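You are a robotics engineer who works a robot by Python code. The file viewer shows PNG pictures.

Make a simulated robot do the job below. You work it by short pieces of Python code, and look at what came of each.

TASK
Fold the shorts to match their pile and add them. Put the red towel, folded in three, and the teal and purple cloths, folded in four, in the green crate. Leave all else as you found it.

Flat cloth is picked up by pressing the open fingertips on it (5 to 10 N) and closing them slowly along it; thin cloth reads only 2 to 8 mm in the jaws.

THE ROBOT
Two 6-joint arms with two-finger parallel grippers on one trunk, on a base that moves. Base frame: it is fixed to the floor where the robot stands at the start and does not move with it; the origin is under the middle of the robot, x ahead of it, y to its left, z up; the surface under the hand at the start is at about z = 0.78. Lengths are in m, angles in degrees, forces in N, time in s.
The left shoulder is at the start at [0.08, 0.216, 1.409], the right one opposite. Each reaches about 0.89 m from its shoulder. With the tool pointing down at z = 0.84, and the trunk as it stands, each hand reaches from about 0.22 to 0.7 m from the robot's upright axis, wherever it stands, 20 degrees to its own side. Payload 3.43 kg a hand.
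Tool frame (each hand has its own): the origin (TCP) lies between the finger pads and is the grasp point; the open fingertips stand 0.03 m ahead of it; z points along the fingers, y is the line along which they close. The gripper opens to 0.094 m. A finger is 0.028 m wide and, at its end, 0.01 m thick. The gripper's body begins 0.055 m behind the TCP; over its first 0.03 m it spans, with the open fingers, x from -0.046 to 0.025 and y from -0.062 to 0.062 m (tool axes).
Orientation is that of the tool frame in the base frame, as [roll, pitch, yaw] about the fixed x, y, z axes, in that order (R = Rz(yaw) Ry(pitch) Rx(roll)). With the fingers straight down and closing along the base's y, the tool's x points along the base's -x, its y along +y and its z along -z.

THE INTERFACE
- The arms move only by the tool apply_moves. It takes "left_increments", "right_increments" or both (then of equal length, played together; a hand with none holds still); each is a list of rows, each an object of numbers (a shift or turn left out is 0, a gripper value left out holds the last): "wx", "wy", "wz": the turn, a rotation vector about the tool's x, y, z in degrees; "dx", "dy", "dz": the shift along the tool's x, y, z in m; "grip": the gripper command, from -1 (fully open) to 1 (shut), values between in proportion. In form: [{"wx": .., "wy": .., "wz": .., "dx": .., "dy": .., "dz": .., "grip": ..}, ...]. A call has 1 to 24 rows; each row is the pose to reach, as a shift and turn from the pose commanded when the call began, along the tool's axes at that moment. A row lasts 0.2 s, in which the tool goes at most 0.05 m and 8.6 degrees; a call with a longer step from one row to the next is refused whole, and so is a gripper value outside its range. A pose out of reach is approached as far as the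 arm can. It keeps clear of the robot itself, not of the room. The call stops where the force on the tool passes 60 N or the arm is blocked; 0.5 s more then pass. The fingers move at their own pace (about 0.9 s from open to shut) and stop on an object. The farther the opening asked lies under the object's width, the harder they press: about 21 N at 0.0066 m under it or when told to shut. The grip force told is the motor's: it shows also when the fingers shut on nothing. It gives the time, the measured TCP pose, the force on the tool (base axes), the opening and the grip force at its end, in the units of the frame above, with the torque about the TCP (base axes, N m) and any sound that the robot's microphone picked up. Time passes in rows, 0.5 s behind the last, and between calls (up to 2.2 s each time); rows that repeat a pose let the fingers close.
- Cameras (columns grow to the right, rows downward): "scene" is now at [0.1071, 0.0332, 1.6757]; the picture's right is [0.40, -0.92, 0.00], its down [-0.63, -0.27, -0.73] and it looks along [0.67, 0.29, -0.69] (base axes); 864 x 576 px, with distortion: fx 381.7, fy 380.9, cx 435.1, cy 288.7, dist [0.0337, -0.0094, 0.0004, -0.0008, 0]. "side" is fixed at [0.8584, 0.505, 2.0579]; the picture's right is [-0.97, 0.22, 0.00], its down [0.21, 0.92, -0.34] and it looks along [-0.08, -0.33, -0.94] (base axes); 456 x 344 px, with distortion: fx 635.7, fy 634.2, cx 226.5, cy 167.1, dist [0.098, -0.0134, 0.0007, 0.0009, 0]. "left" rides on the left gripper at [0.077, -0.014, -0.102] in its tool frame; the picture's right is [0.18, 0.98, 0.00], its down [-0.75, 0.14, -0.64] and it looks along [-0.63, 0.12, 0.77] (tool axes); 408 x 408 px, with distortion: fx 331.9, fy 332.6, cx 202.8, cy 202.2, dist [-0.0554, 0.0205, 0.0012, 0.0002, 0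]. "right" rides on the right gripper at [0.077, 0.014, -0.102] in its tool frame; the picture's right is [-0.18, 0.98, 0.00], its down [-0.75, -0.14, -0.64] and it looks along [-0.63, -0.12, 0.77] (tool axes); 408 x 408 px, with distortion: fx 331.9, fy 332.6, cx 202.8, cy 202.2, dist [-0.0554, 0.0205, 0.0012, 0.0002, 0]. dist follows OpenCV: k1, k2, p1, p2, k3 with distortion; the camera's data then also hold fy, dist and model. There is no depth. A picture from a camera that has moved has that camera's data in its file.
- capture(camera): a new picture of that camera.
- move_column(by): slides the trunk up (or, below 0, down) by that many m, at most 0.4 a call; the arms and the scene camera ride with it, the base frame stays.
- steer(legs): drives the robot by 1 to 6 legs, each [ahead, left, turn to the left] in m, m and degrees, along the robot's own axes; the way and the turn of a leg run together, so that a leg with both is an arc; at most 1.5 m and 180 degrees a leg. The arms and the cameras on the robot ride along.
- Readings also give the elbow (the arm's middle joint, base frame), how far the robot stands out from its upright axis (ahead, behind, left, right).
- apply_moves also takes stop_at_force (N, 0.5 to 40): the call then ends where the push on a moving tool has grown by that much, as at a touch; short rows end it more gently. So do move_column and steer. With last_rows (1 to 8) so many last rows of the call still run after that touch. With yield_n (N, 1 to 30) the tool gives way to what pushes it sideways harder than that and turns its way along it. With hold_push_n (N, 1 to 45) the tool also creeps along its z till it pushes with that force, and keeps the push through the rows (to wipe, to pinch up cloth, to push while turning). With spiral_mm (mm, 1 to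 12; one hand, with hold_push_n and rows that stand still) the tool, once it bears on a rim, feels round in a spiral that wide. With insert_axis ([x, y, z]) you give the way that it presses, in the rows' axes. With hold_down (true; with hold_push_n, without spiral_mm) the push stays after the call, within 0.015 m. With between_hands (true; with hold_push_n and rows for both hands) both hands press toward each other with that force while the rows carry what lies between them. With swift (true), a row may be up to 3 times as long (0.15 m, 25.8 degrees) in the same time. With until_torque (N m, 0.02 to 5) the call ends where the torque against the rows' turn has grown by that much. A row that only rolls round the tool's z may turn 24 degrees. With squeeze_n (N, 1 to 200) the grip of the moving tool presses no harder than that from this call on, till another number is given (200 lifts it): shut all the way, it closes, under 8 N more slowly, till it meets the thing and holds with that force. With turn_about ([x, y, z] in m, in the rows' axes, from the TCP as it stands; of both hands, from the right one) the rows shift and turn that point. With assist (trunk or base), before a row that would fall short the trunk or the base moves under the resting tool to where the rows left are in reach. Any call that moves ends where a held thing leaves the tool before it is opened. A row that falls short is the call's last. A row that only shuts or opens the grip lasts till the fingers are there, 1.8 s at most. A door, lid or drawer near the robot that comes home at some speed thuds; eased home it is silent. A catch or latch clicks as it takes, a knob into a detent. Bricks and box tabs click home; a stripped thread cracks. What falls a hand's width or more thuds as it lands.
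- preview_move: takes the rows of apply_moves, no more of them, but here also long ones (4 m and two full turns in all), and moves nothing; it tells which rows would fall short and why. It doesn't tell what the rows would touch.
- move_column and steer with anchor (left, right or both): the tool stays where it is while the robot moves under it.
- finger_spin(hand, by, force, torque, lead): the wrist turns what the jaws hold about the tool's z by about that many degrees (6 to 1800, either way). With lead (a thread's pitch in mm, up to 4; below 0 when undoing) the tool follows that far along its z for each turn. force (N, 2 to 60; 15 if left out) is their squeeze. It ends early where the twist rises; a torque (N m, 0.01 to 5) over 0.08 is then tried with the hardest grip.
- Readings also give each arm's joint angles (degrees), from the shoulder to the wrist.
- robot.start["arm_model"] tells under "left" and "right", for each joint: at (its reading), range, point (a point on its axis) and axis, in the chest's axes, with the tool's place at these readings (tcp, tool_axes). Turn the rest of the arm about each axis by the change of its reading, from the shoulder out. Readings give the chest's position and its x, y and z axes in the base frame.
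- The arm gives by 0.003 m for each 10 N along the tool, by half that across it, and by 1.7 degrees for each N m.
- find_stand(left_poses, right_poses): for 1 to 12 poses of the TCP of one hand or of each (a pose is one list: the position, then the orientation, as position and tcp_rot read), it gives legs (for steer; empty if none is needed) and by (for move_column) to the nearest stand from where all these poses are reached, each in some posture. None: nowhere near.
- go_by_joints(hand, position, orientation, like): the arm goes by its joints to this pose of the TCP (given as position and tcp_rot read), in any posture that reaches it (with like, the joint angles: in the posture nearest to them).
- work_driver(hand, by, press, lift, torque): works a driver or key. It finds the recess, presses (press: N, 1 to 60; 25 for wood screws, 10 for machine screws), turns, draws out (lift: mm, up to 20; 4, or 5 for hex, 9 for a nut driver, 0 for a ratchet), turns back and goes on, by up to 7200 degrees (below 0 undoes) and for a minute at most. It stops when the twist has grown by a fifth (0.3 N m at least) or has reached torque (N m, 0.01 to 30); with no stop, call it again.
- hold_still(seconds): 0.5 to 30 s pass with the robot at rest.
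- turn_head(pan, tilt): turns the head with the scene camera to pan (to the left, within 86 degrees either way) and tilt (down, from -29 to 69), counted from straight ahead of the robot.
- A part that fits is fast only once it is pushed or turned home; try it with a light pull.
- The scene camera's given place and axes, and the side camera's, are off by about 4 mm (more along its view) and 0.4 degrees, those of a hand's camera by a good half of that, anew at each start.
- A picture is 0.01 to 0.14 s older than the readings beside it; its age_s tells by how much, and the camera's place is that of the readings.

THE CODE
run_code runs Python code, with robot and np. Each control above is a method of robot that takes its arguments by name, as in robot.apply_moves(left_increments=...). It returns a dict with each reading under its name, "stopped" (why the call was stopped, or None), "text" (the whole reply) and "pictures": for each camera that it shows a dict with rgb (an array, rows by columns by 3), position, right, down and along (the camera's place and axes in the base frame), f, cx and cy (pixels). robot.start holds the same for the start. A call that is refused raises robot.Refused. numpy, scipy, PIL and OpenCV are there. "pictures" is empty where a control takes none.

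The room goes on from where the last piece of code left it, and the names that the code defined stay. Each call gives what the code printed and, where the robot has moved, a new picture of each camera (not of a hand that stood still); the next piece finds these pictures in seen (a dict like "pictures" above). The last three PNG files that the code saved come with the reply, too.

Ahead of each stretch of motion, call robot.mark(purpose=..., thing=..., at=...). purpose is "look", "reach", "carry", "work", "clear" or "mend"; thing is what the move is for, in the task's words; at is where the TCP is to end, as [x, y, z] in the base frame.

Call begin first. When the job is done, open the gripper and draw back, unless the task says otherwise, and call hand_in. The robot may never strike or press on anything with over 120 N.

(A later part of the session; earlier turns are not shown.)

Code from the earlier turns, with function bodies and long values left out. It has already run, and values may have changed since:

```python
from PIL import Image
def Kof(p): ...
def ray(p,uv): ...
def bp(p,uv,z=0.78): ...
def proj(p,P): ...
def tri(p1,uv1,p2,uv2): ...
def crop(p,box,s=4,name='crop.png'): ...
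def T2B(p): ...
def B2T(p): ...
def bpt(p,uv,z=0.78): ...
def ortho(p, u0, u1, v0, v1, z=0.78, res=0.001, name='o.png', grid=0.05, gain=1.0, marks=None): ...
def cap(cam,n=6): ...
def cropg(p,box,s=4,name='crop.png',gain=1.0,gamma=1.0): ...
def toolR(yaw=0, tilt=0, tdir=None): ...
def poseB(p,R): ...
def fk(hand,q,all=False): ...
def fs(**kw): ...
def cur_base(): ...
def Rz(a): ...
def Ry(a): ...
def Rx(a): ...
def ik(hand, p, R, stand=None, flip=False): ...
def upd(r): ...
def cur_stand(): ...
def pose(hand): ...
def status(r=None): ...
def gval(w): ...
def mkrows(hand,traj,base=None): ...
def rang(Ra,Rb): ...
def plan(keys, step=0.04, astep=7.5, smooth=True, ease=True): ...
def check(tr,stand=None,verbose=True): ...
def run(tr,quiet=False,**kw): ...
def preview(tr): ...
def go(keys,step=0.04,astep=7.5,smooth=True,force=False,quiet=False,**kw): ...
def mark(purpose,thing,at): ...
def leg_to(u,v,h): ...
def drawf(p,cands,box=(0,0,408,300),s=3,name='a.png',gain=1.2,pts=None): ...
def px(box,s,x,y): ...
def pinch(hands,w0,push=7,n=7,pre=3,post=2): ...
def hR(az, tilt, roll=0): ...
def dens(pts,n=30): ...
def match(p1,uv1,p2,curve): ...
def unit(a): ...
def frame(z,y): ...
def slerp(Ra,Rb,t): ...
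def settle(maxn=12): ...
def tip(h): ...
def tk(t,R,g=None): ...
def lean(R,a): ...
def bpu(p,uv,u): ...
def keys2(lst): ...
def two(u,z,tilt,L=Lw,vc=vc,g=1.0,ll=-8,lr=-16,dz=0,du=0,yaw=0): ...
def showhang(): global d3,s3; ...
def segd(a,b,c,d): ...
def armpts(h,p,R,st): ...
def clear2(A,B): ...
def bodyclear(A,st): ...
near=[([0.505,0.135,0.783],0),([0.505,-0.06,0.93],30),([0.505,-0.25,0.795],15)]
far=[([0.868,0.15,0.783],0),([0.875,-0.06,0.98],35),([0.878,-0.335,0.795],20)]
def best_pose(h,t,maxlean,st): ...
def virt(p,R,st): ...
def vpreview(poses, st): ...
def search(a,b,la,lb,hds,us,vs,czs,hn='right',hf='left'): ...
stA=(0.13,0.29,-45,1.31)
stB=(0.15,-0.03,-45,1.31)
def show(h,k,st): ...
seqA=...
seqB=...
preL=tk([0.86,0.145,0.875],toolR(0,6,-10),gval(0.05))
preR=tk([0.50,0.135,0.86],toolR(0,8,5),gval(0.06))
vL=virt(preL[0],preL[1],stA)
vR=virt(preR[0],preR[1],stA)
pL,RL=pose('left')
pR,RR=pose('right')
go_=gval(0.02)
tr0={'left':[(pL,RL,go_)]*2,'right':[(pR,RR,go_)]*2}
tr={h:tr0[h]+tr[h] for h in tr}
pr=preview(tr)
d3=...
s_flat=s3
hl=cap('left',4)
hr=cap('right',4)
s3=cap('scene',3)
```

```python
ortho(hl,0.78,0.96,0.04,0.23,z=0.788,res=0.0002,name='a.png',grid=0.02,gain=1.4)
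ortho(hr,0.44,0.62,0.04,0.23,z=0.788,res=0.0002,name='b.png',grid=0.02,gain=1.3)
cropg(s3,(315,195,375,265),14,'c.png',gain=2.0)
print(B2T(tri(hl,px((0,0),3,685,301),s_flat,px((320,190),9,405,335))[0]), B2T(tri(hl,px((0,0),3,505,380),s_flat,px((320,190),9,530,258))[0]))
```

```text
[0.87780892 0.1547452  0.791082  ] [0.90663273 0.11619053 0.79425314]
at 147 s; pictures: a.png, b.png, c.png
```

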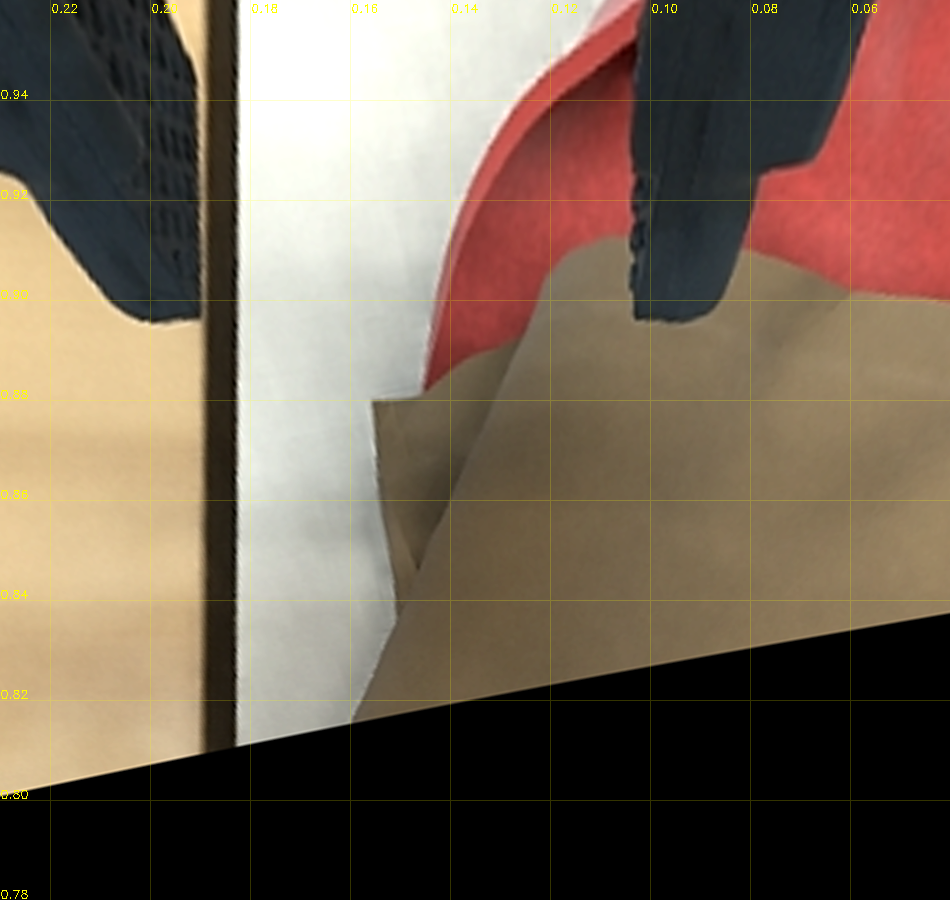

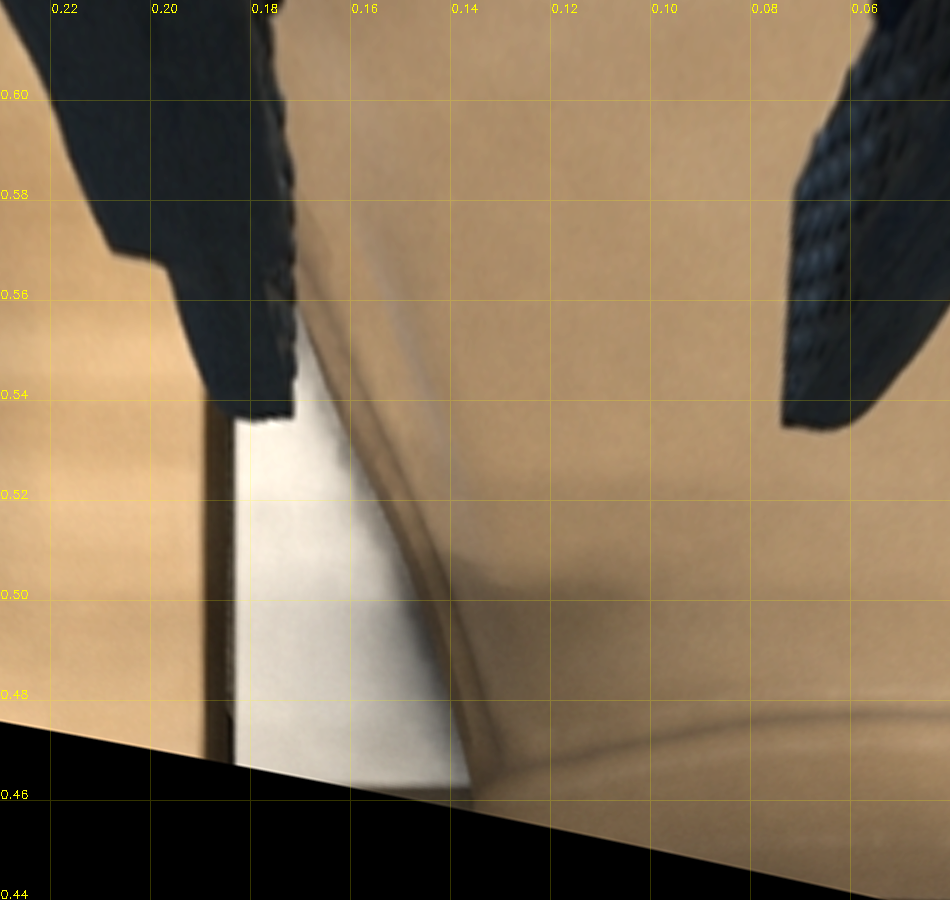

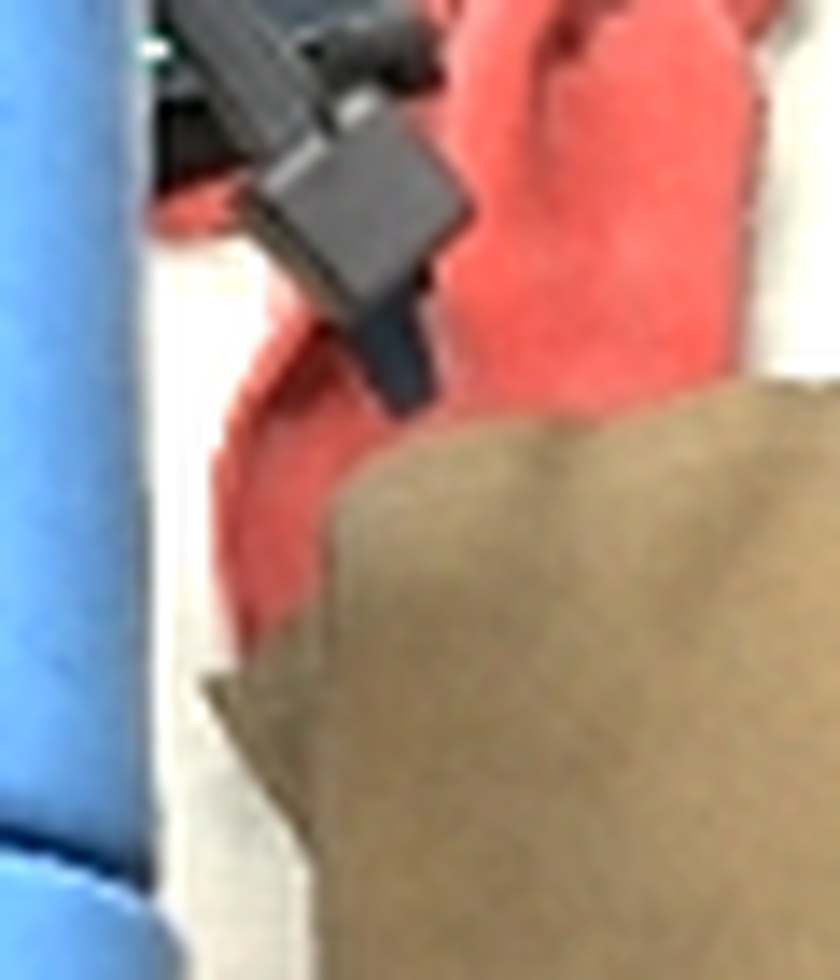

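```python
RL=toolR(-8); RR=toolR(0)
mark("reach","hem corner and waist side of the shorts",[0.857,0.149,0.8125])
tr=plan({'left':[tk([0.858,0.168,0.82],RL,gval(0.036)),tk([0.858,0.171,0.7935],RL),tk([0.857,0.150,0.7925],RL),tk([0.857,0.149,0.7825],RL)],
         'right':[tk([0.492,0.139,0.82],RR,gval(0.05)),tk([0.49,0.141,0.803],RR),tk([0.49,0.141,0.793],RR),tk([0.49,0.141,0.7825],RR)]},step=0.012,astep=4)
print(check(tr)); pr=preview(tr)
if 'short' not in pr['text']:
    run(tr)
    hl=cap('left',3); hr=cap('right',3)
    cropg(hl,(50,0,358,260),3.5,'a.png',gain=1.7); cropg(hr,(50,0,358,260),3.5,'b.png',gain=1.5)
```

```text
left rows 11 min margin 11.6 at 0 q [  20.   35.    0.   73.   -1. -103.   24.] max dq 3 elbow zmin 1.03
right rows 11 min margin 4.6 at 2 q [ -52.   18.    0.   97.   -0. -110.    7.] max dq 2 elbow zmin 0.97
True
every row is in reach
left [0.8568 0.1487 0.8146] z-axis [ 0.  0. -1.] y [0.14 0.99 0.  ] open 0.036 gf 0.0 F [-3.1 -0.1  5.3] q [21.1, 37.4, 0.0, 54.7, 0.0, -92.1, 16.5]
right [0.4897 0.1417 0.8128] z-axis [ 0. -0. -1.] y [-0.  1. -0.] open 0.05 gf 0.1 F [-0.7 -3.1  3.2] q [-53.2, 17.6, 0.0, 86.6, -0.1, -104.1, 7.8]
stand [  0.129   0.288 -45.344   1.31 ] t 149.6 stopped None
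EXTRA ["left joints allow a turn about the tool's z of: [180.0, -150.0]", "right joints allow a turn about the tool's z of: [160.0, -180.0]"]
at 150 s; pictures: scene, right, left, side, a.png, b.png
```

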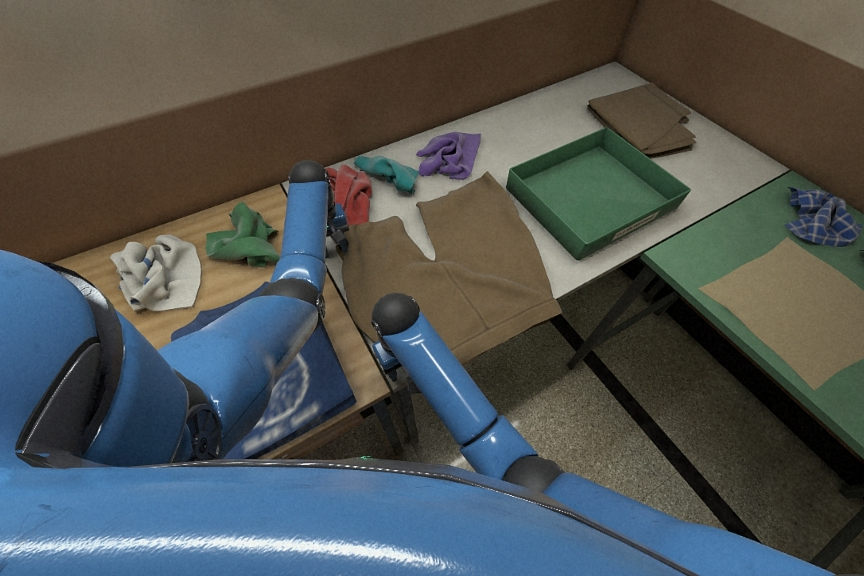

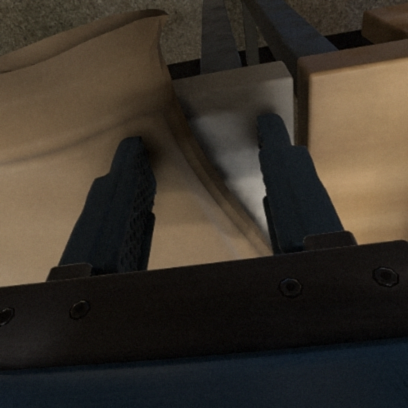

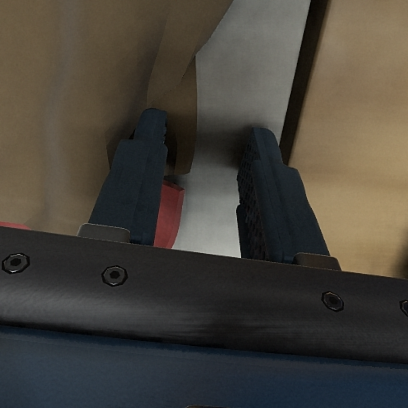

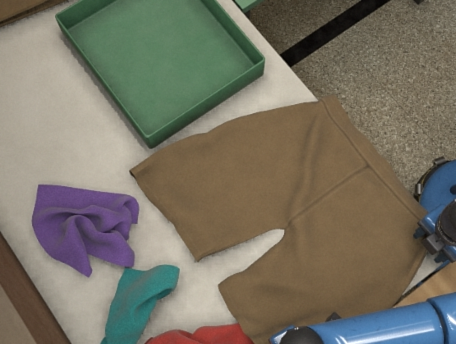

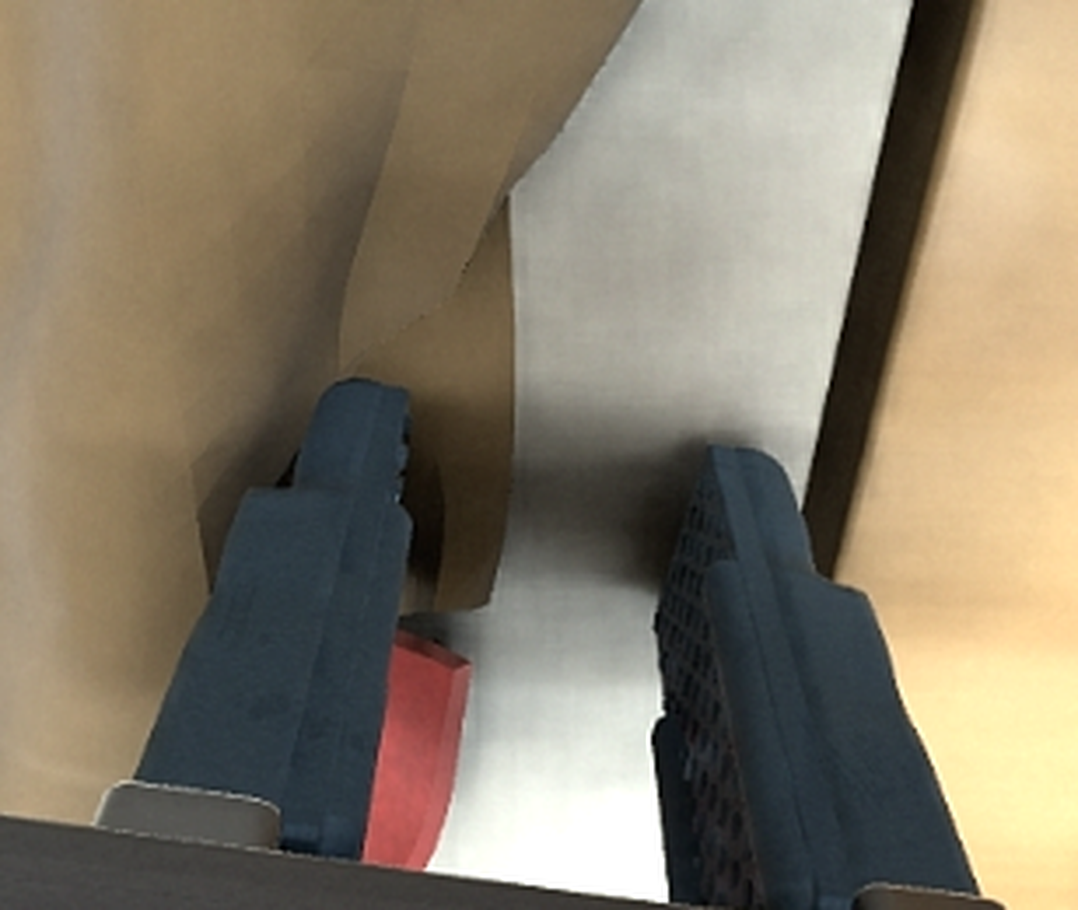

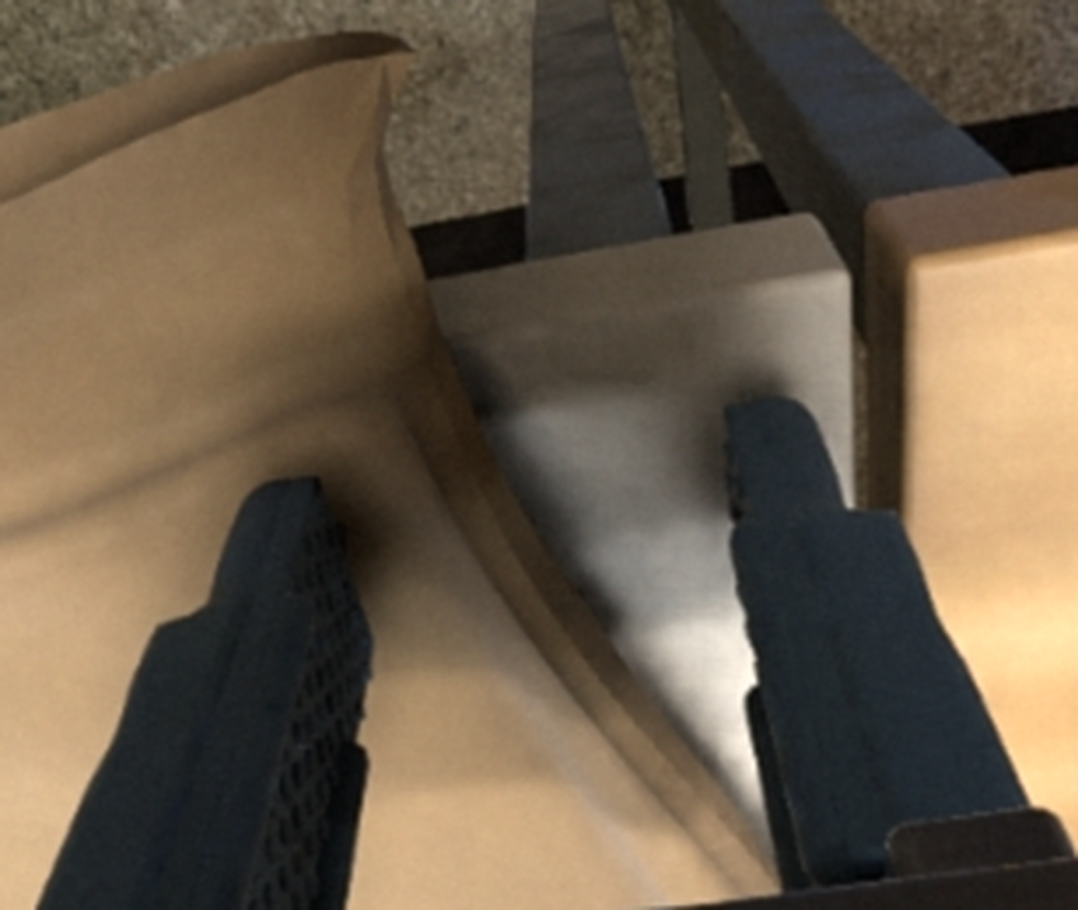

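```python
def pinch(ws,push=8,n=8,pre=3,post=1,**kw):
    args={}
    for h,w0 in ws.items():
        g0=gval(w0); args[h+'_increments']=[dict(grip=g0)]*pre+[dict(grip=float(g)) for g in np.linspace(g0,1,n+1)[1:]]+[dict(grip=1.0)]*post
    r=upd(robot.apply_moves(**args,hold_push_n=push,**kw)); status(r); return r
def handviews(g=1.6):
    global hl,hr
    hl=cap('left',3); hr=cap('right',3)
    a=cropg(hl,(50,0,358,270),2.2,None,gain=g); b=cropg(hr,(50,0,358,270),2.2,None,gain=g)
    Image.fromarray(np.hstack([np.array(a),np.array(b)])).save('h.png')
r=pinch({'left':0.036,'right':0.05},8,n=7)
handviews()
```

```text
left [0.8569 0.1485 0.8139] z-axis [-0. -0. -1.] y [ 0.14  0.99 -0.  ] open 0.0022 gf 21.3 F [-1.3  0.8  8.1] q [21.1, 37.7, 0.0, 54.0, 0.1, -91.8, 16.2]
right [0.4899 0.1411 0.8127] z-axis [ 0.   -0.01 -1.  ] y [ 0.    1.   -0.01] open 0.0068 gf 7.8 F [-0.2 -3.8  8.2] q [-53.1, 17.7, 0.0, 86.4, -0.3, -104.0, 7.7]
stand [  0.128   0.288 -45.346   1.31 ] t 158.3 stopped None
EXTRA ['left_mean force: [-1.35, -0.91, 7.86]', 'right_mean force: [1.35, -3.73, 7.92]', "left joints allow a turn about the tool's z of: [180.0, -150.0]", "right joints allow a turn about the tool's z of: [160.0, -180.0]"]
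at 158 s; pictures: scene, right, left, side, h.png
```

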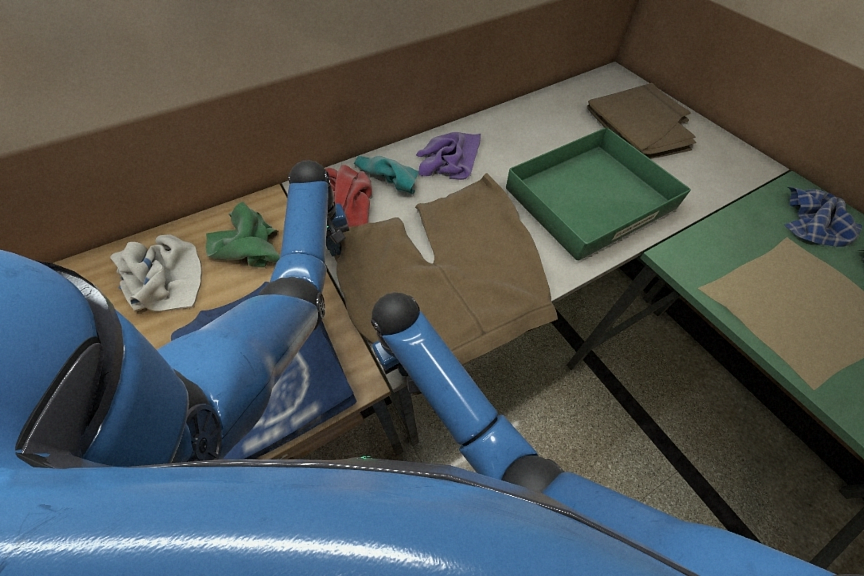

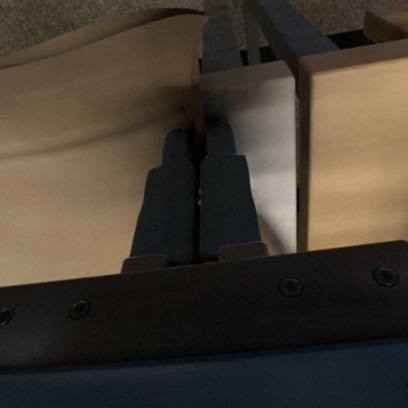

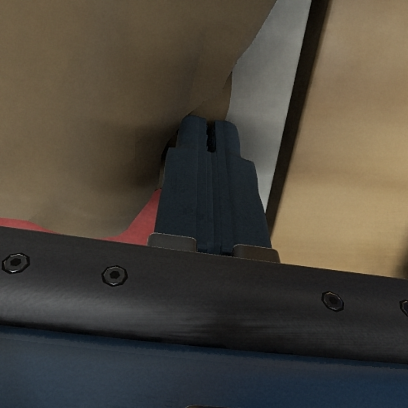

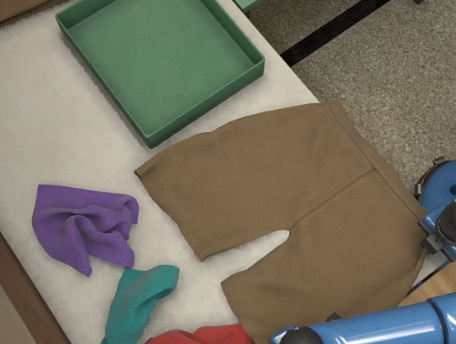

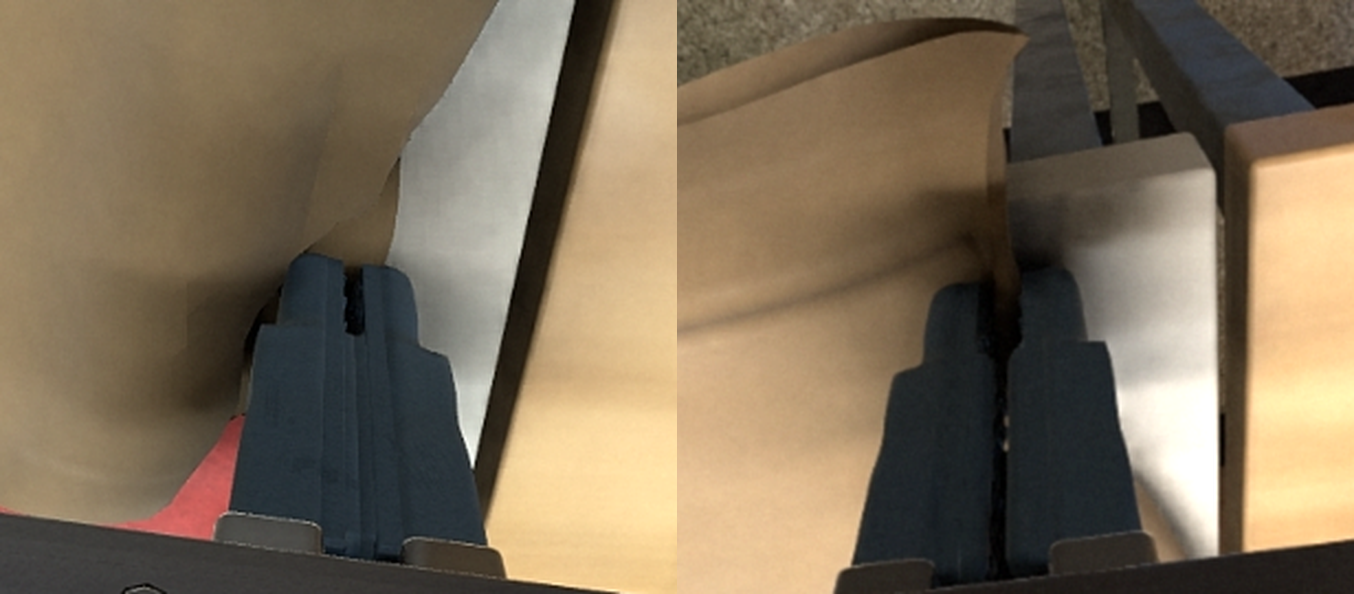

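```python
mark("work","the shorts: fold leg onto leg",[0.49,-0.22,0.83])
tr=plan({'left':[tk([0.858,0.150,0.82],toolR(-7,4,-20),1.0),tk([0.865,0.125,0.93],toolR(-3,19,-20))],
         'right':[tk([0.49,0.136,0.81],toolR(0,2,0),1.0),tk([0.49,0.105,0.868],toolR(0,12,0))]},step=0.02,astep=4)
print(check(tr)); pr=preview(tr)
if 'short' not in pr['text']:
    run(tr); handviews()
    s3=cap('scene',3); cropg(s3,(270,130,590,400),4,'a.png',gain=1.6)
```

```text
left rows 8 min margin 12.8 at 7 q [  18.   31.    0.   90.   -2. -102.   23.] max dq 7 elbow zmin 1.02
right rows 8 min margin 5.8 at 5 q [ -50.   14.    0.  104.   -1. -109.    5.] max dq 3 elbow zmin 0.97
True
every row is in reach
left [0.8544 0.1291 0.9552] z-axis [ 0.31 -0.11 -0.95] y [ 0.07  0.99 -0.09] open 0.0022 gf 20.9 F [-1.5  0.4 -0.9] q [18.3, 30.6, 0.0, 90.5, -2.5, -102.2, 23.0]
right [0.4839 0.105  0.8941] z-axis [ 0.2   0.01 -0.98] y [-0.    1.    0.01] open 0.0041 gf 2.5 F [ 2.  -2.2 -1.2] q [-48.9, 13.0, 0.0, 107.5, -0.5, -108.8, 3.3]
stand [  0.13    0.287 -45.346   1.31 ] t 161.1 stopped None
EXTRA ["left joints allow a turn about the tool's z of: [190.0, -140.0]", "right joints allow a turn about the tool's z of: [160.0, -170.0]"]
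at 169 s; pictures: scene, right, left, side, h.png, a.png
```

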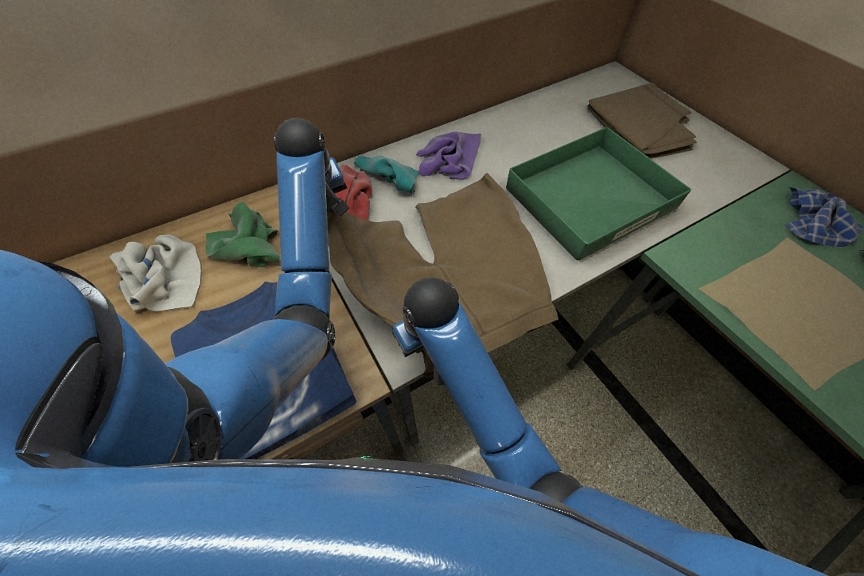

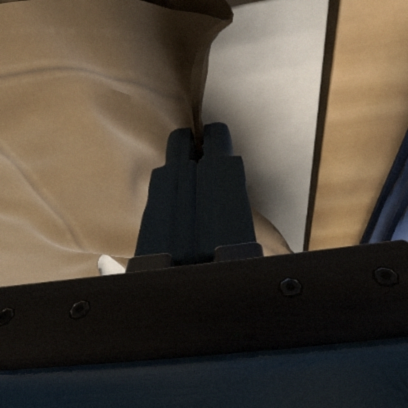

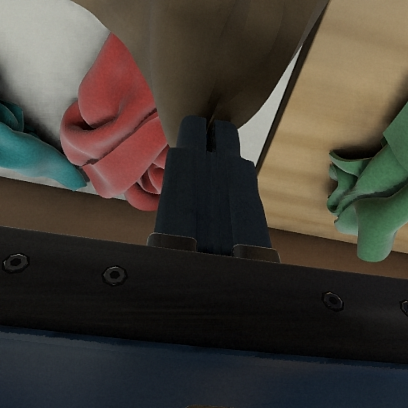

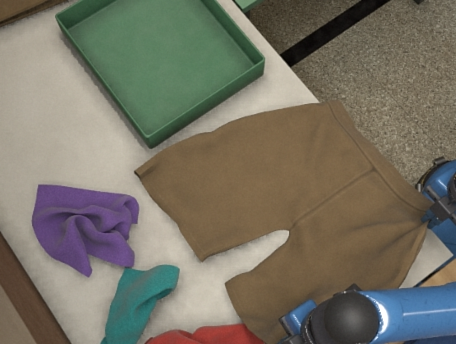

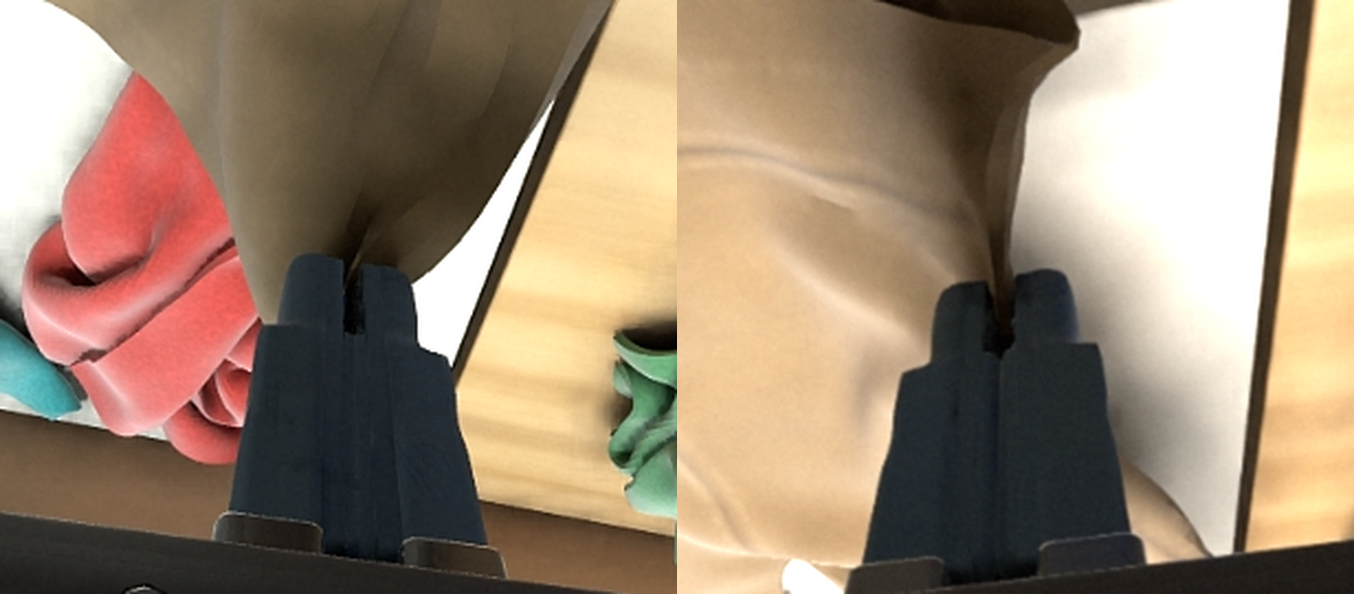

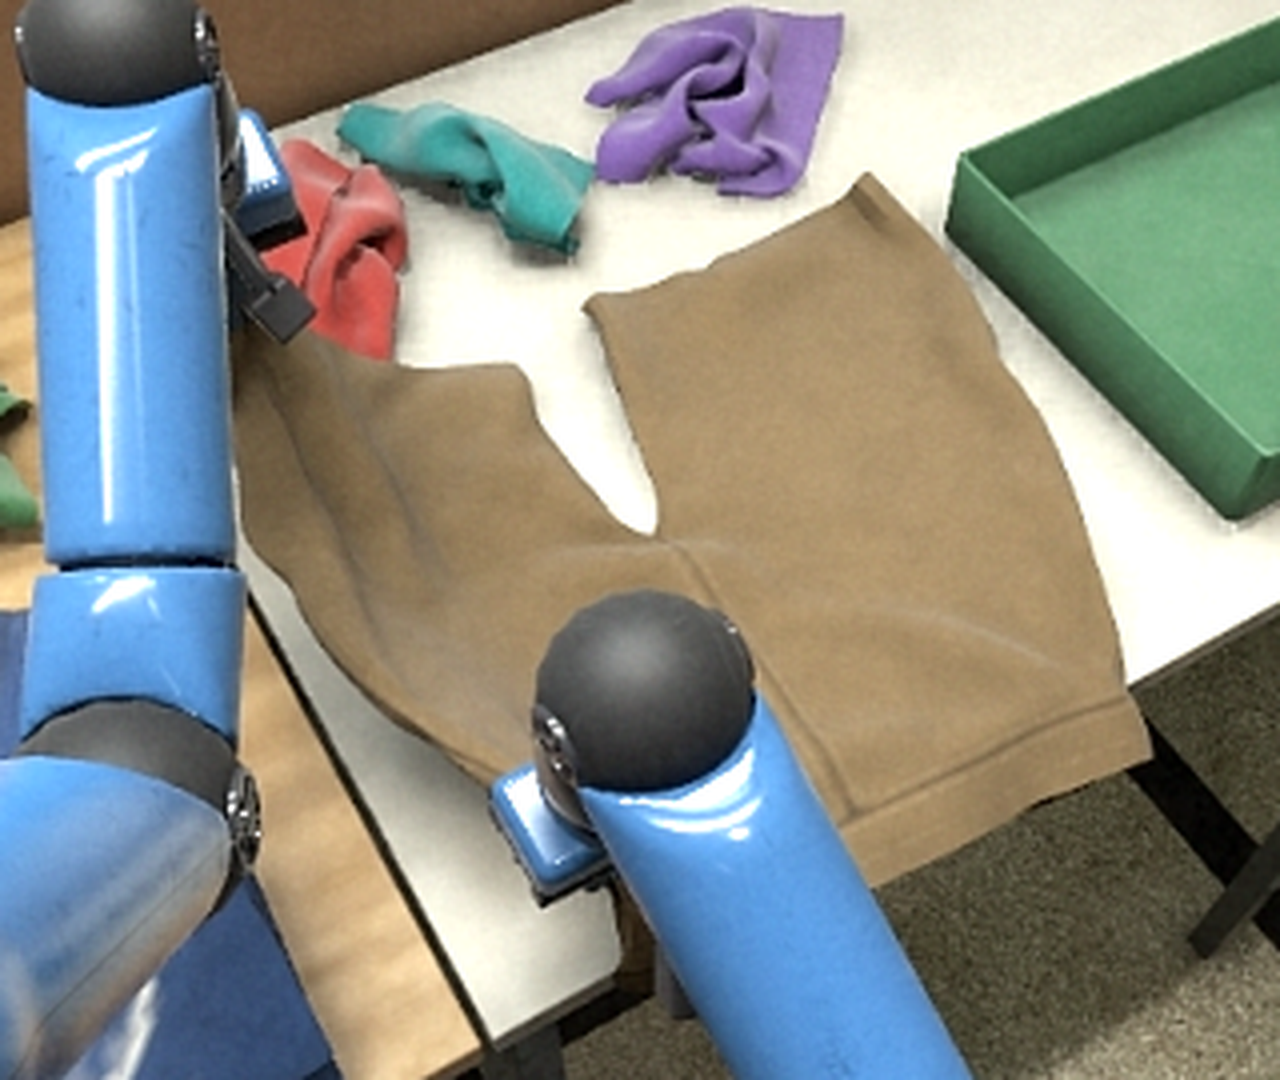

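```python
s=cur_stand()
r=upd(robot.steer(legs=[leg_to(s[0]+0.008,s[1]-0.29,s[2])])); status()
s3=cap('scene',3); d3=cap('side',4); handviews()
cropg(s3,(200,130,520,400),4,'a.png',gain=1.6)
ortho(d3,0.38,1.0,-0.42,0.3,z=0.785,res=0.0006,name='b.png',grid=0.05,gain=1.3)
```

```text
left [ 0.8613 -0.1598  0.9551] z-axis [ 0.31 -0.11 -0.95] y [ 0.07  0.99 -0.09] open 0.0022 gf 20.8 F [-2.5 -0.9 -0.9] q [18.3, 30.6, 0.0, 90.5, -2.5, -102.2, 23.0]
right [ 0.4907 -0.1833  0.8939] z-axis [ 0.2   0.   -0.98] y [0.   1.   0.01] open 0.0041 gf 2.6 F [-0.  -3.9 -1.2] q [-48.9, 13.0, 0.0, 107.5, -0.5, -108.8, 3.3]
stand [  0.137  -0.    -45.457   1.31 ] t 175.4 stopped None
at 176 s; pictures: scene, right, left, side, h.png, a.png, b.png
```

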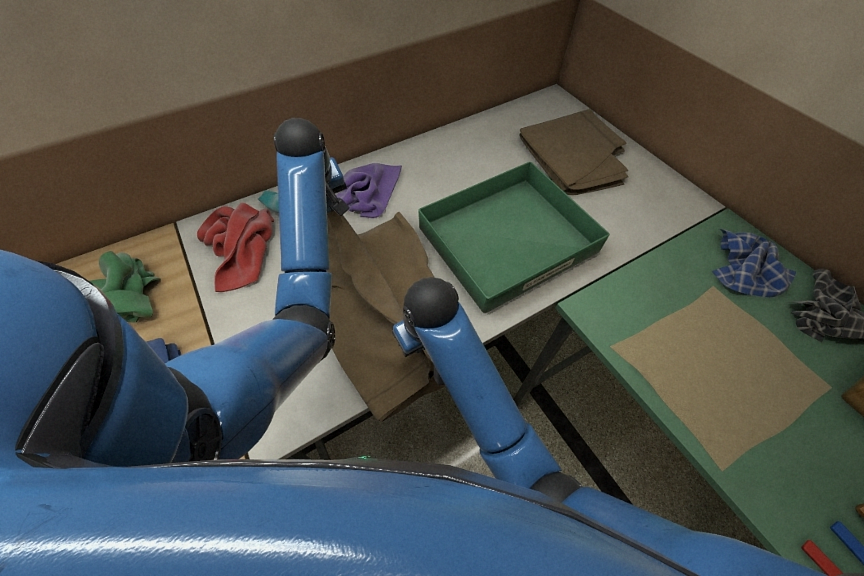

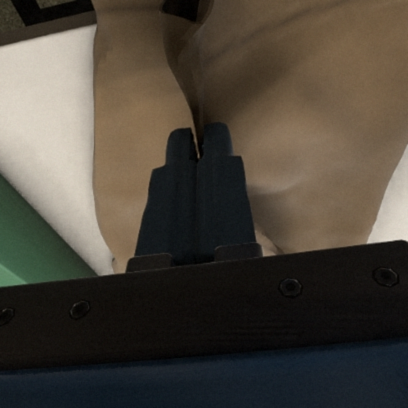

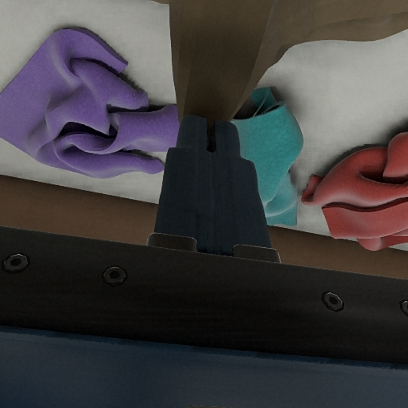

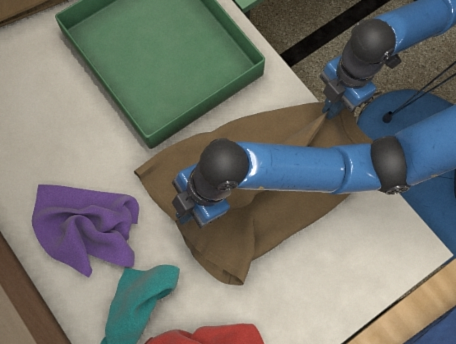

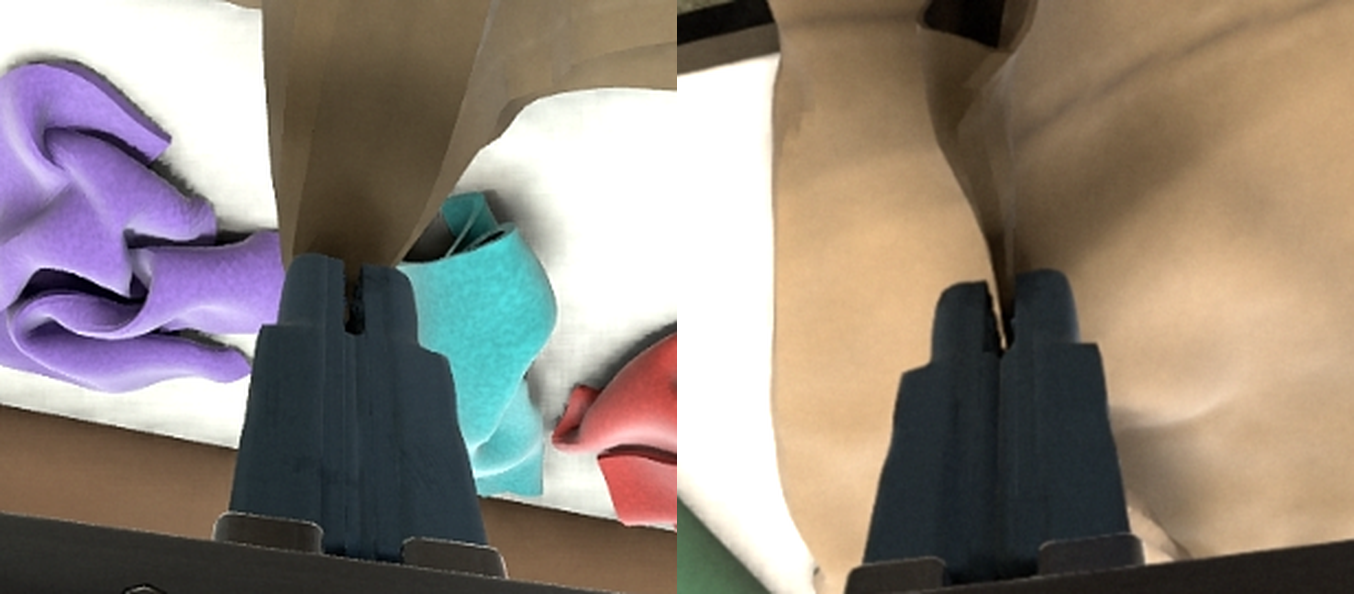

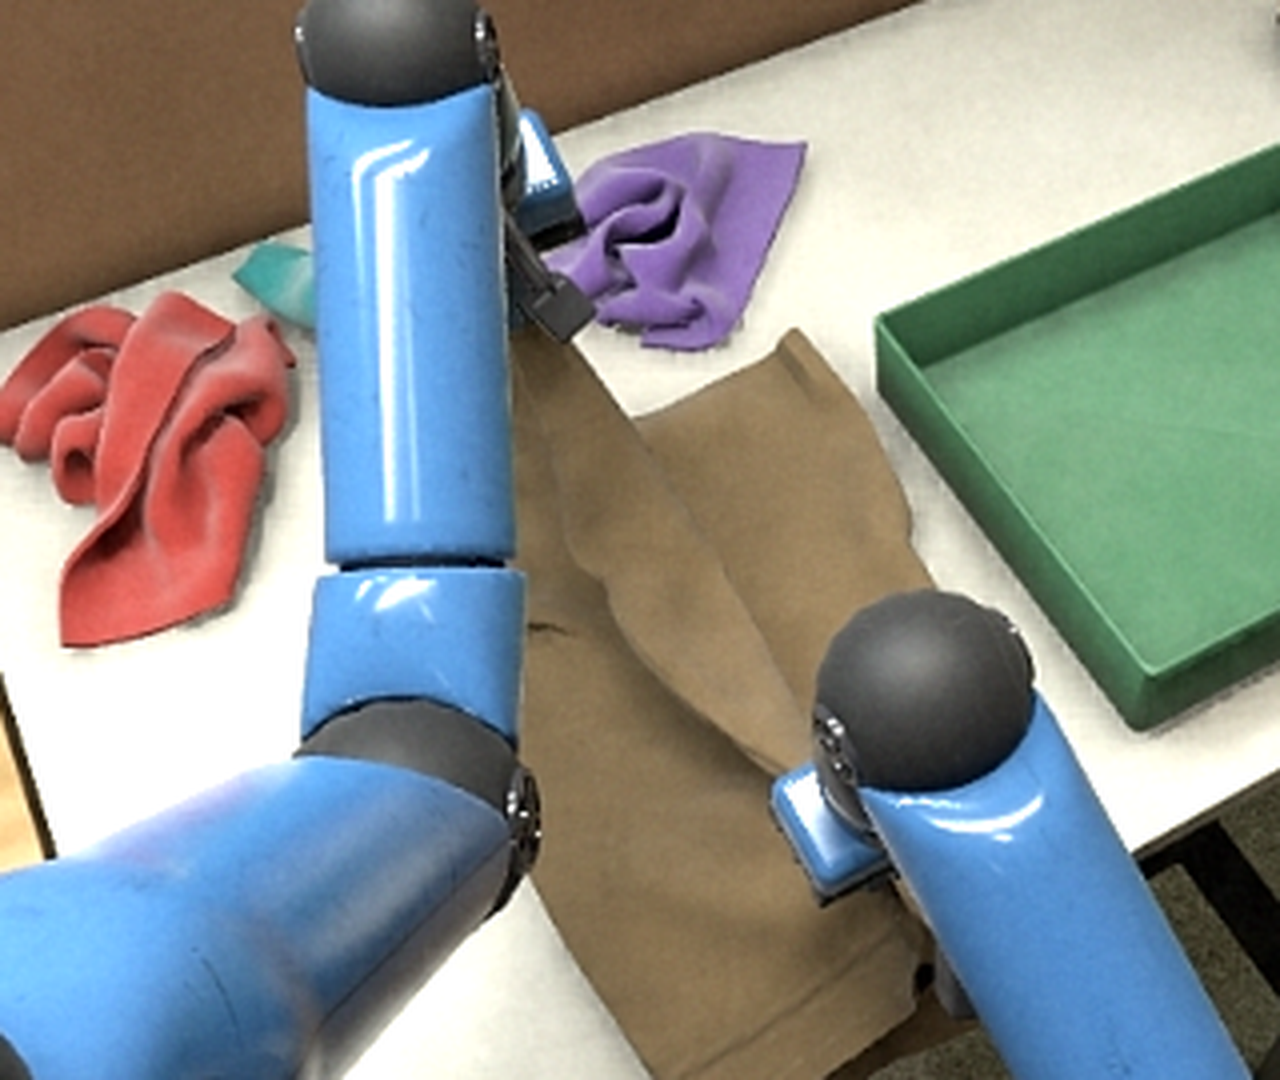

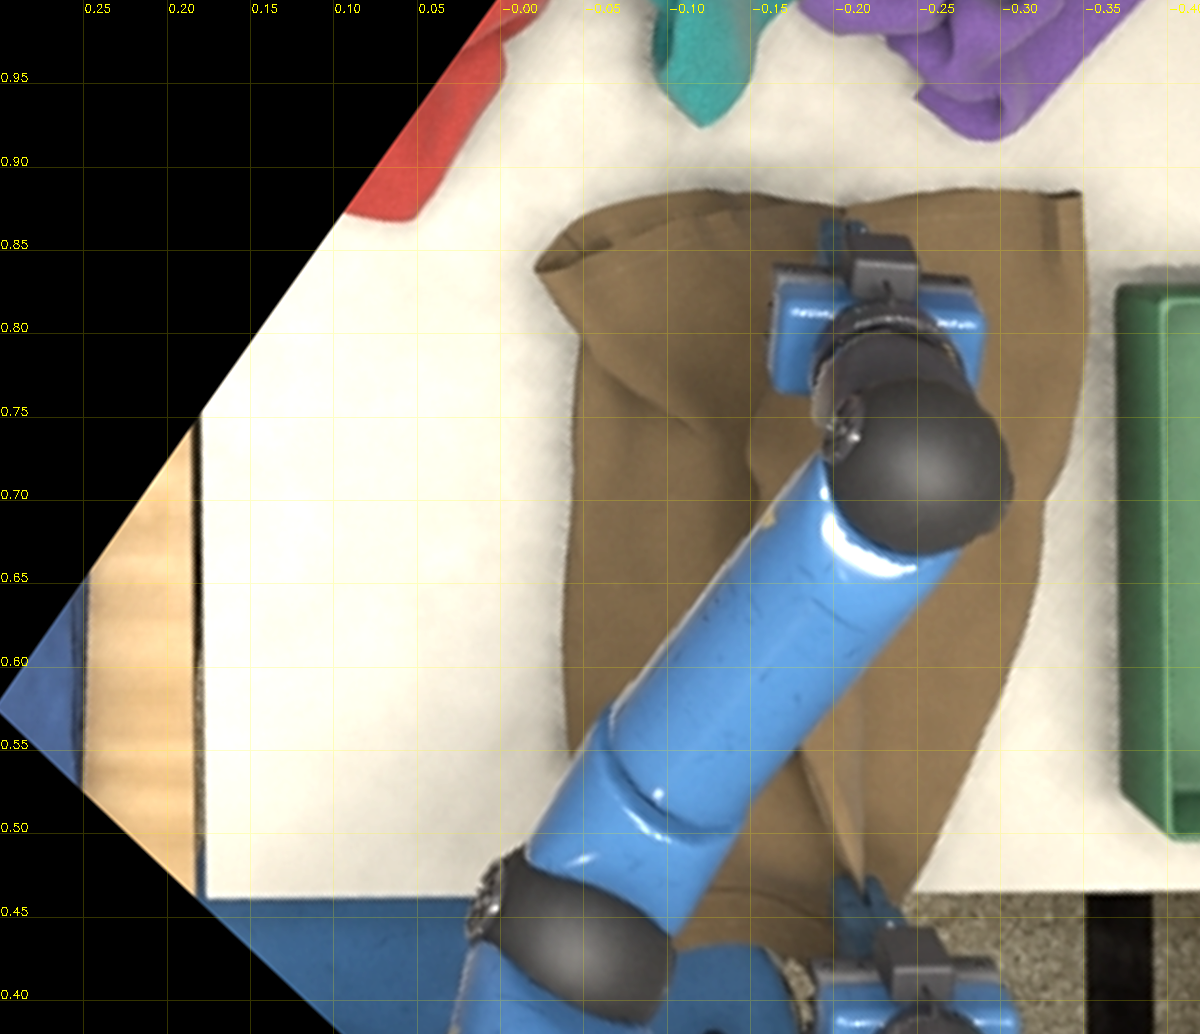

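```python
s=cur_stand()
r=upd(robot.steer(legs=[leg_to(s[0]+0.003,-0.095,s[2])],anchor='right')); status()
tr=plan({'left':[tk([0.868,-0.305,0.875],toolR(0,8,-10),1.0),tk([0.864,-0.333,0.815],toolR(2,2,0))],
         'right':[tk([0.492,-0.213,0.845],toolR(0,18,70),1.0),tk([0.49,-0.236,0.812],toolR(0,32,90))]},step=0.02,astep=5)
print(check(tr)); pr=preview(tr)
if 'short' not in pr['text']:
    run(tr); handviews(); s3=cap('scene',3); d3=cap('side',4)
    cropg(s3,(200,150,520,420),4,'a.png',gain=1.6)
    ortho(d3,0.38,1.0,-0.42,0.1,z=0.785,res=0.0006,name='b.png',grid=0.05,gain=1.3)
```

```text
left [ 0.8628 -0.2098  0.9556] z-axis [ 0.31 -0.11 -0.95] y [ 0.07  0.99 -0.09] open 0.0022 gf 21.4 F [-0.8  1.   0.3] q [18.3, 30.6, 0.0, 90.5, -2.5, -102.2, 23.0]
right [ 0.4904 -0.1815  0.8937] z-axis [ 0.2   0.   -0.98] y [0. 1. 0.] open 0.0041 gf 2.8 F [ 0.5 -1.8  0.3] q [-56.0, 13.7, 0.0, 106.5, -2.0, -108.5, 9.8]
stand [  0.139  -0.049 -45.488   1.31 ] t 177.5 stopped None
EXTRA ['cut short: leg 1']
left rows 9 min margin -0.8 at 8 q [  9.  60.   0.  17.  -1. -75.  39.] max dq 14 elbow zmin 1.02
right rows 9 min margin 5.9 at 2 q [ -49.   14.    0.  105.    9. -109.    7.] max dq 6 elbow zmin 0.97
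False
every row is in reach
left [ 0.8626 -0.3342  0.845 ] z-axis [ 0.04 -0.   -1.  ] y [-0.03  1.   -0.  ] open 0.0022 gf 20.8 F [ 0.   0.5 -1.2] q [8.8, 58.4, 0.0, 19.6, -1.3, -76.2, 39.0]
right [ 0.4897 -0.253   0.8381] z-axis [ 0.    0.53 -0.85] y [-0.    0.85  0.53] open 0.0041 gf 2.0 F [-0.4 -0.6 -0.8] q [-32.6, 17.2, 0.0, 86.1, 33.0, -108.0, -3.8]
stand [  0.139  -0.051 -45.5     1.31 ] t 179.7 stopped None
EXTRA ["left joints allow a turn about the tool's z of: [210.0, -130.0]", "right joints allow a turn about the tool's z of: [170.0, -160.0]"]
at 180 s; pictures: scene, right, left, side, h.png, a.png, b.png
```

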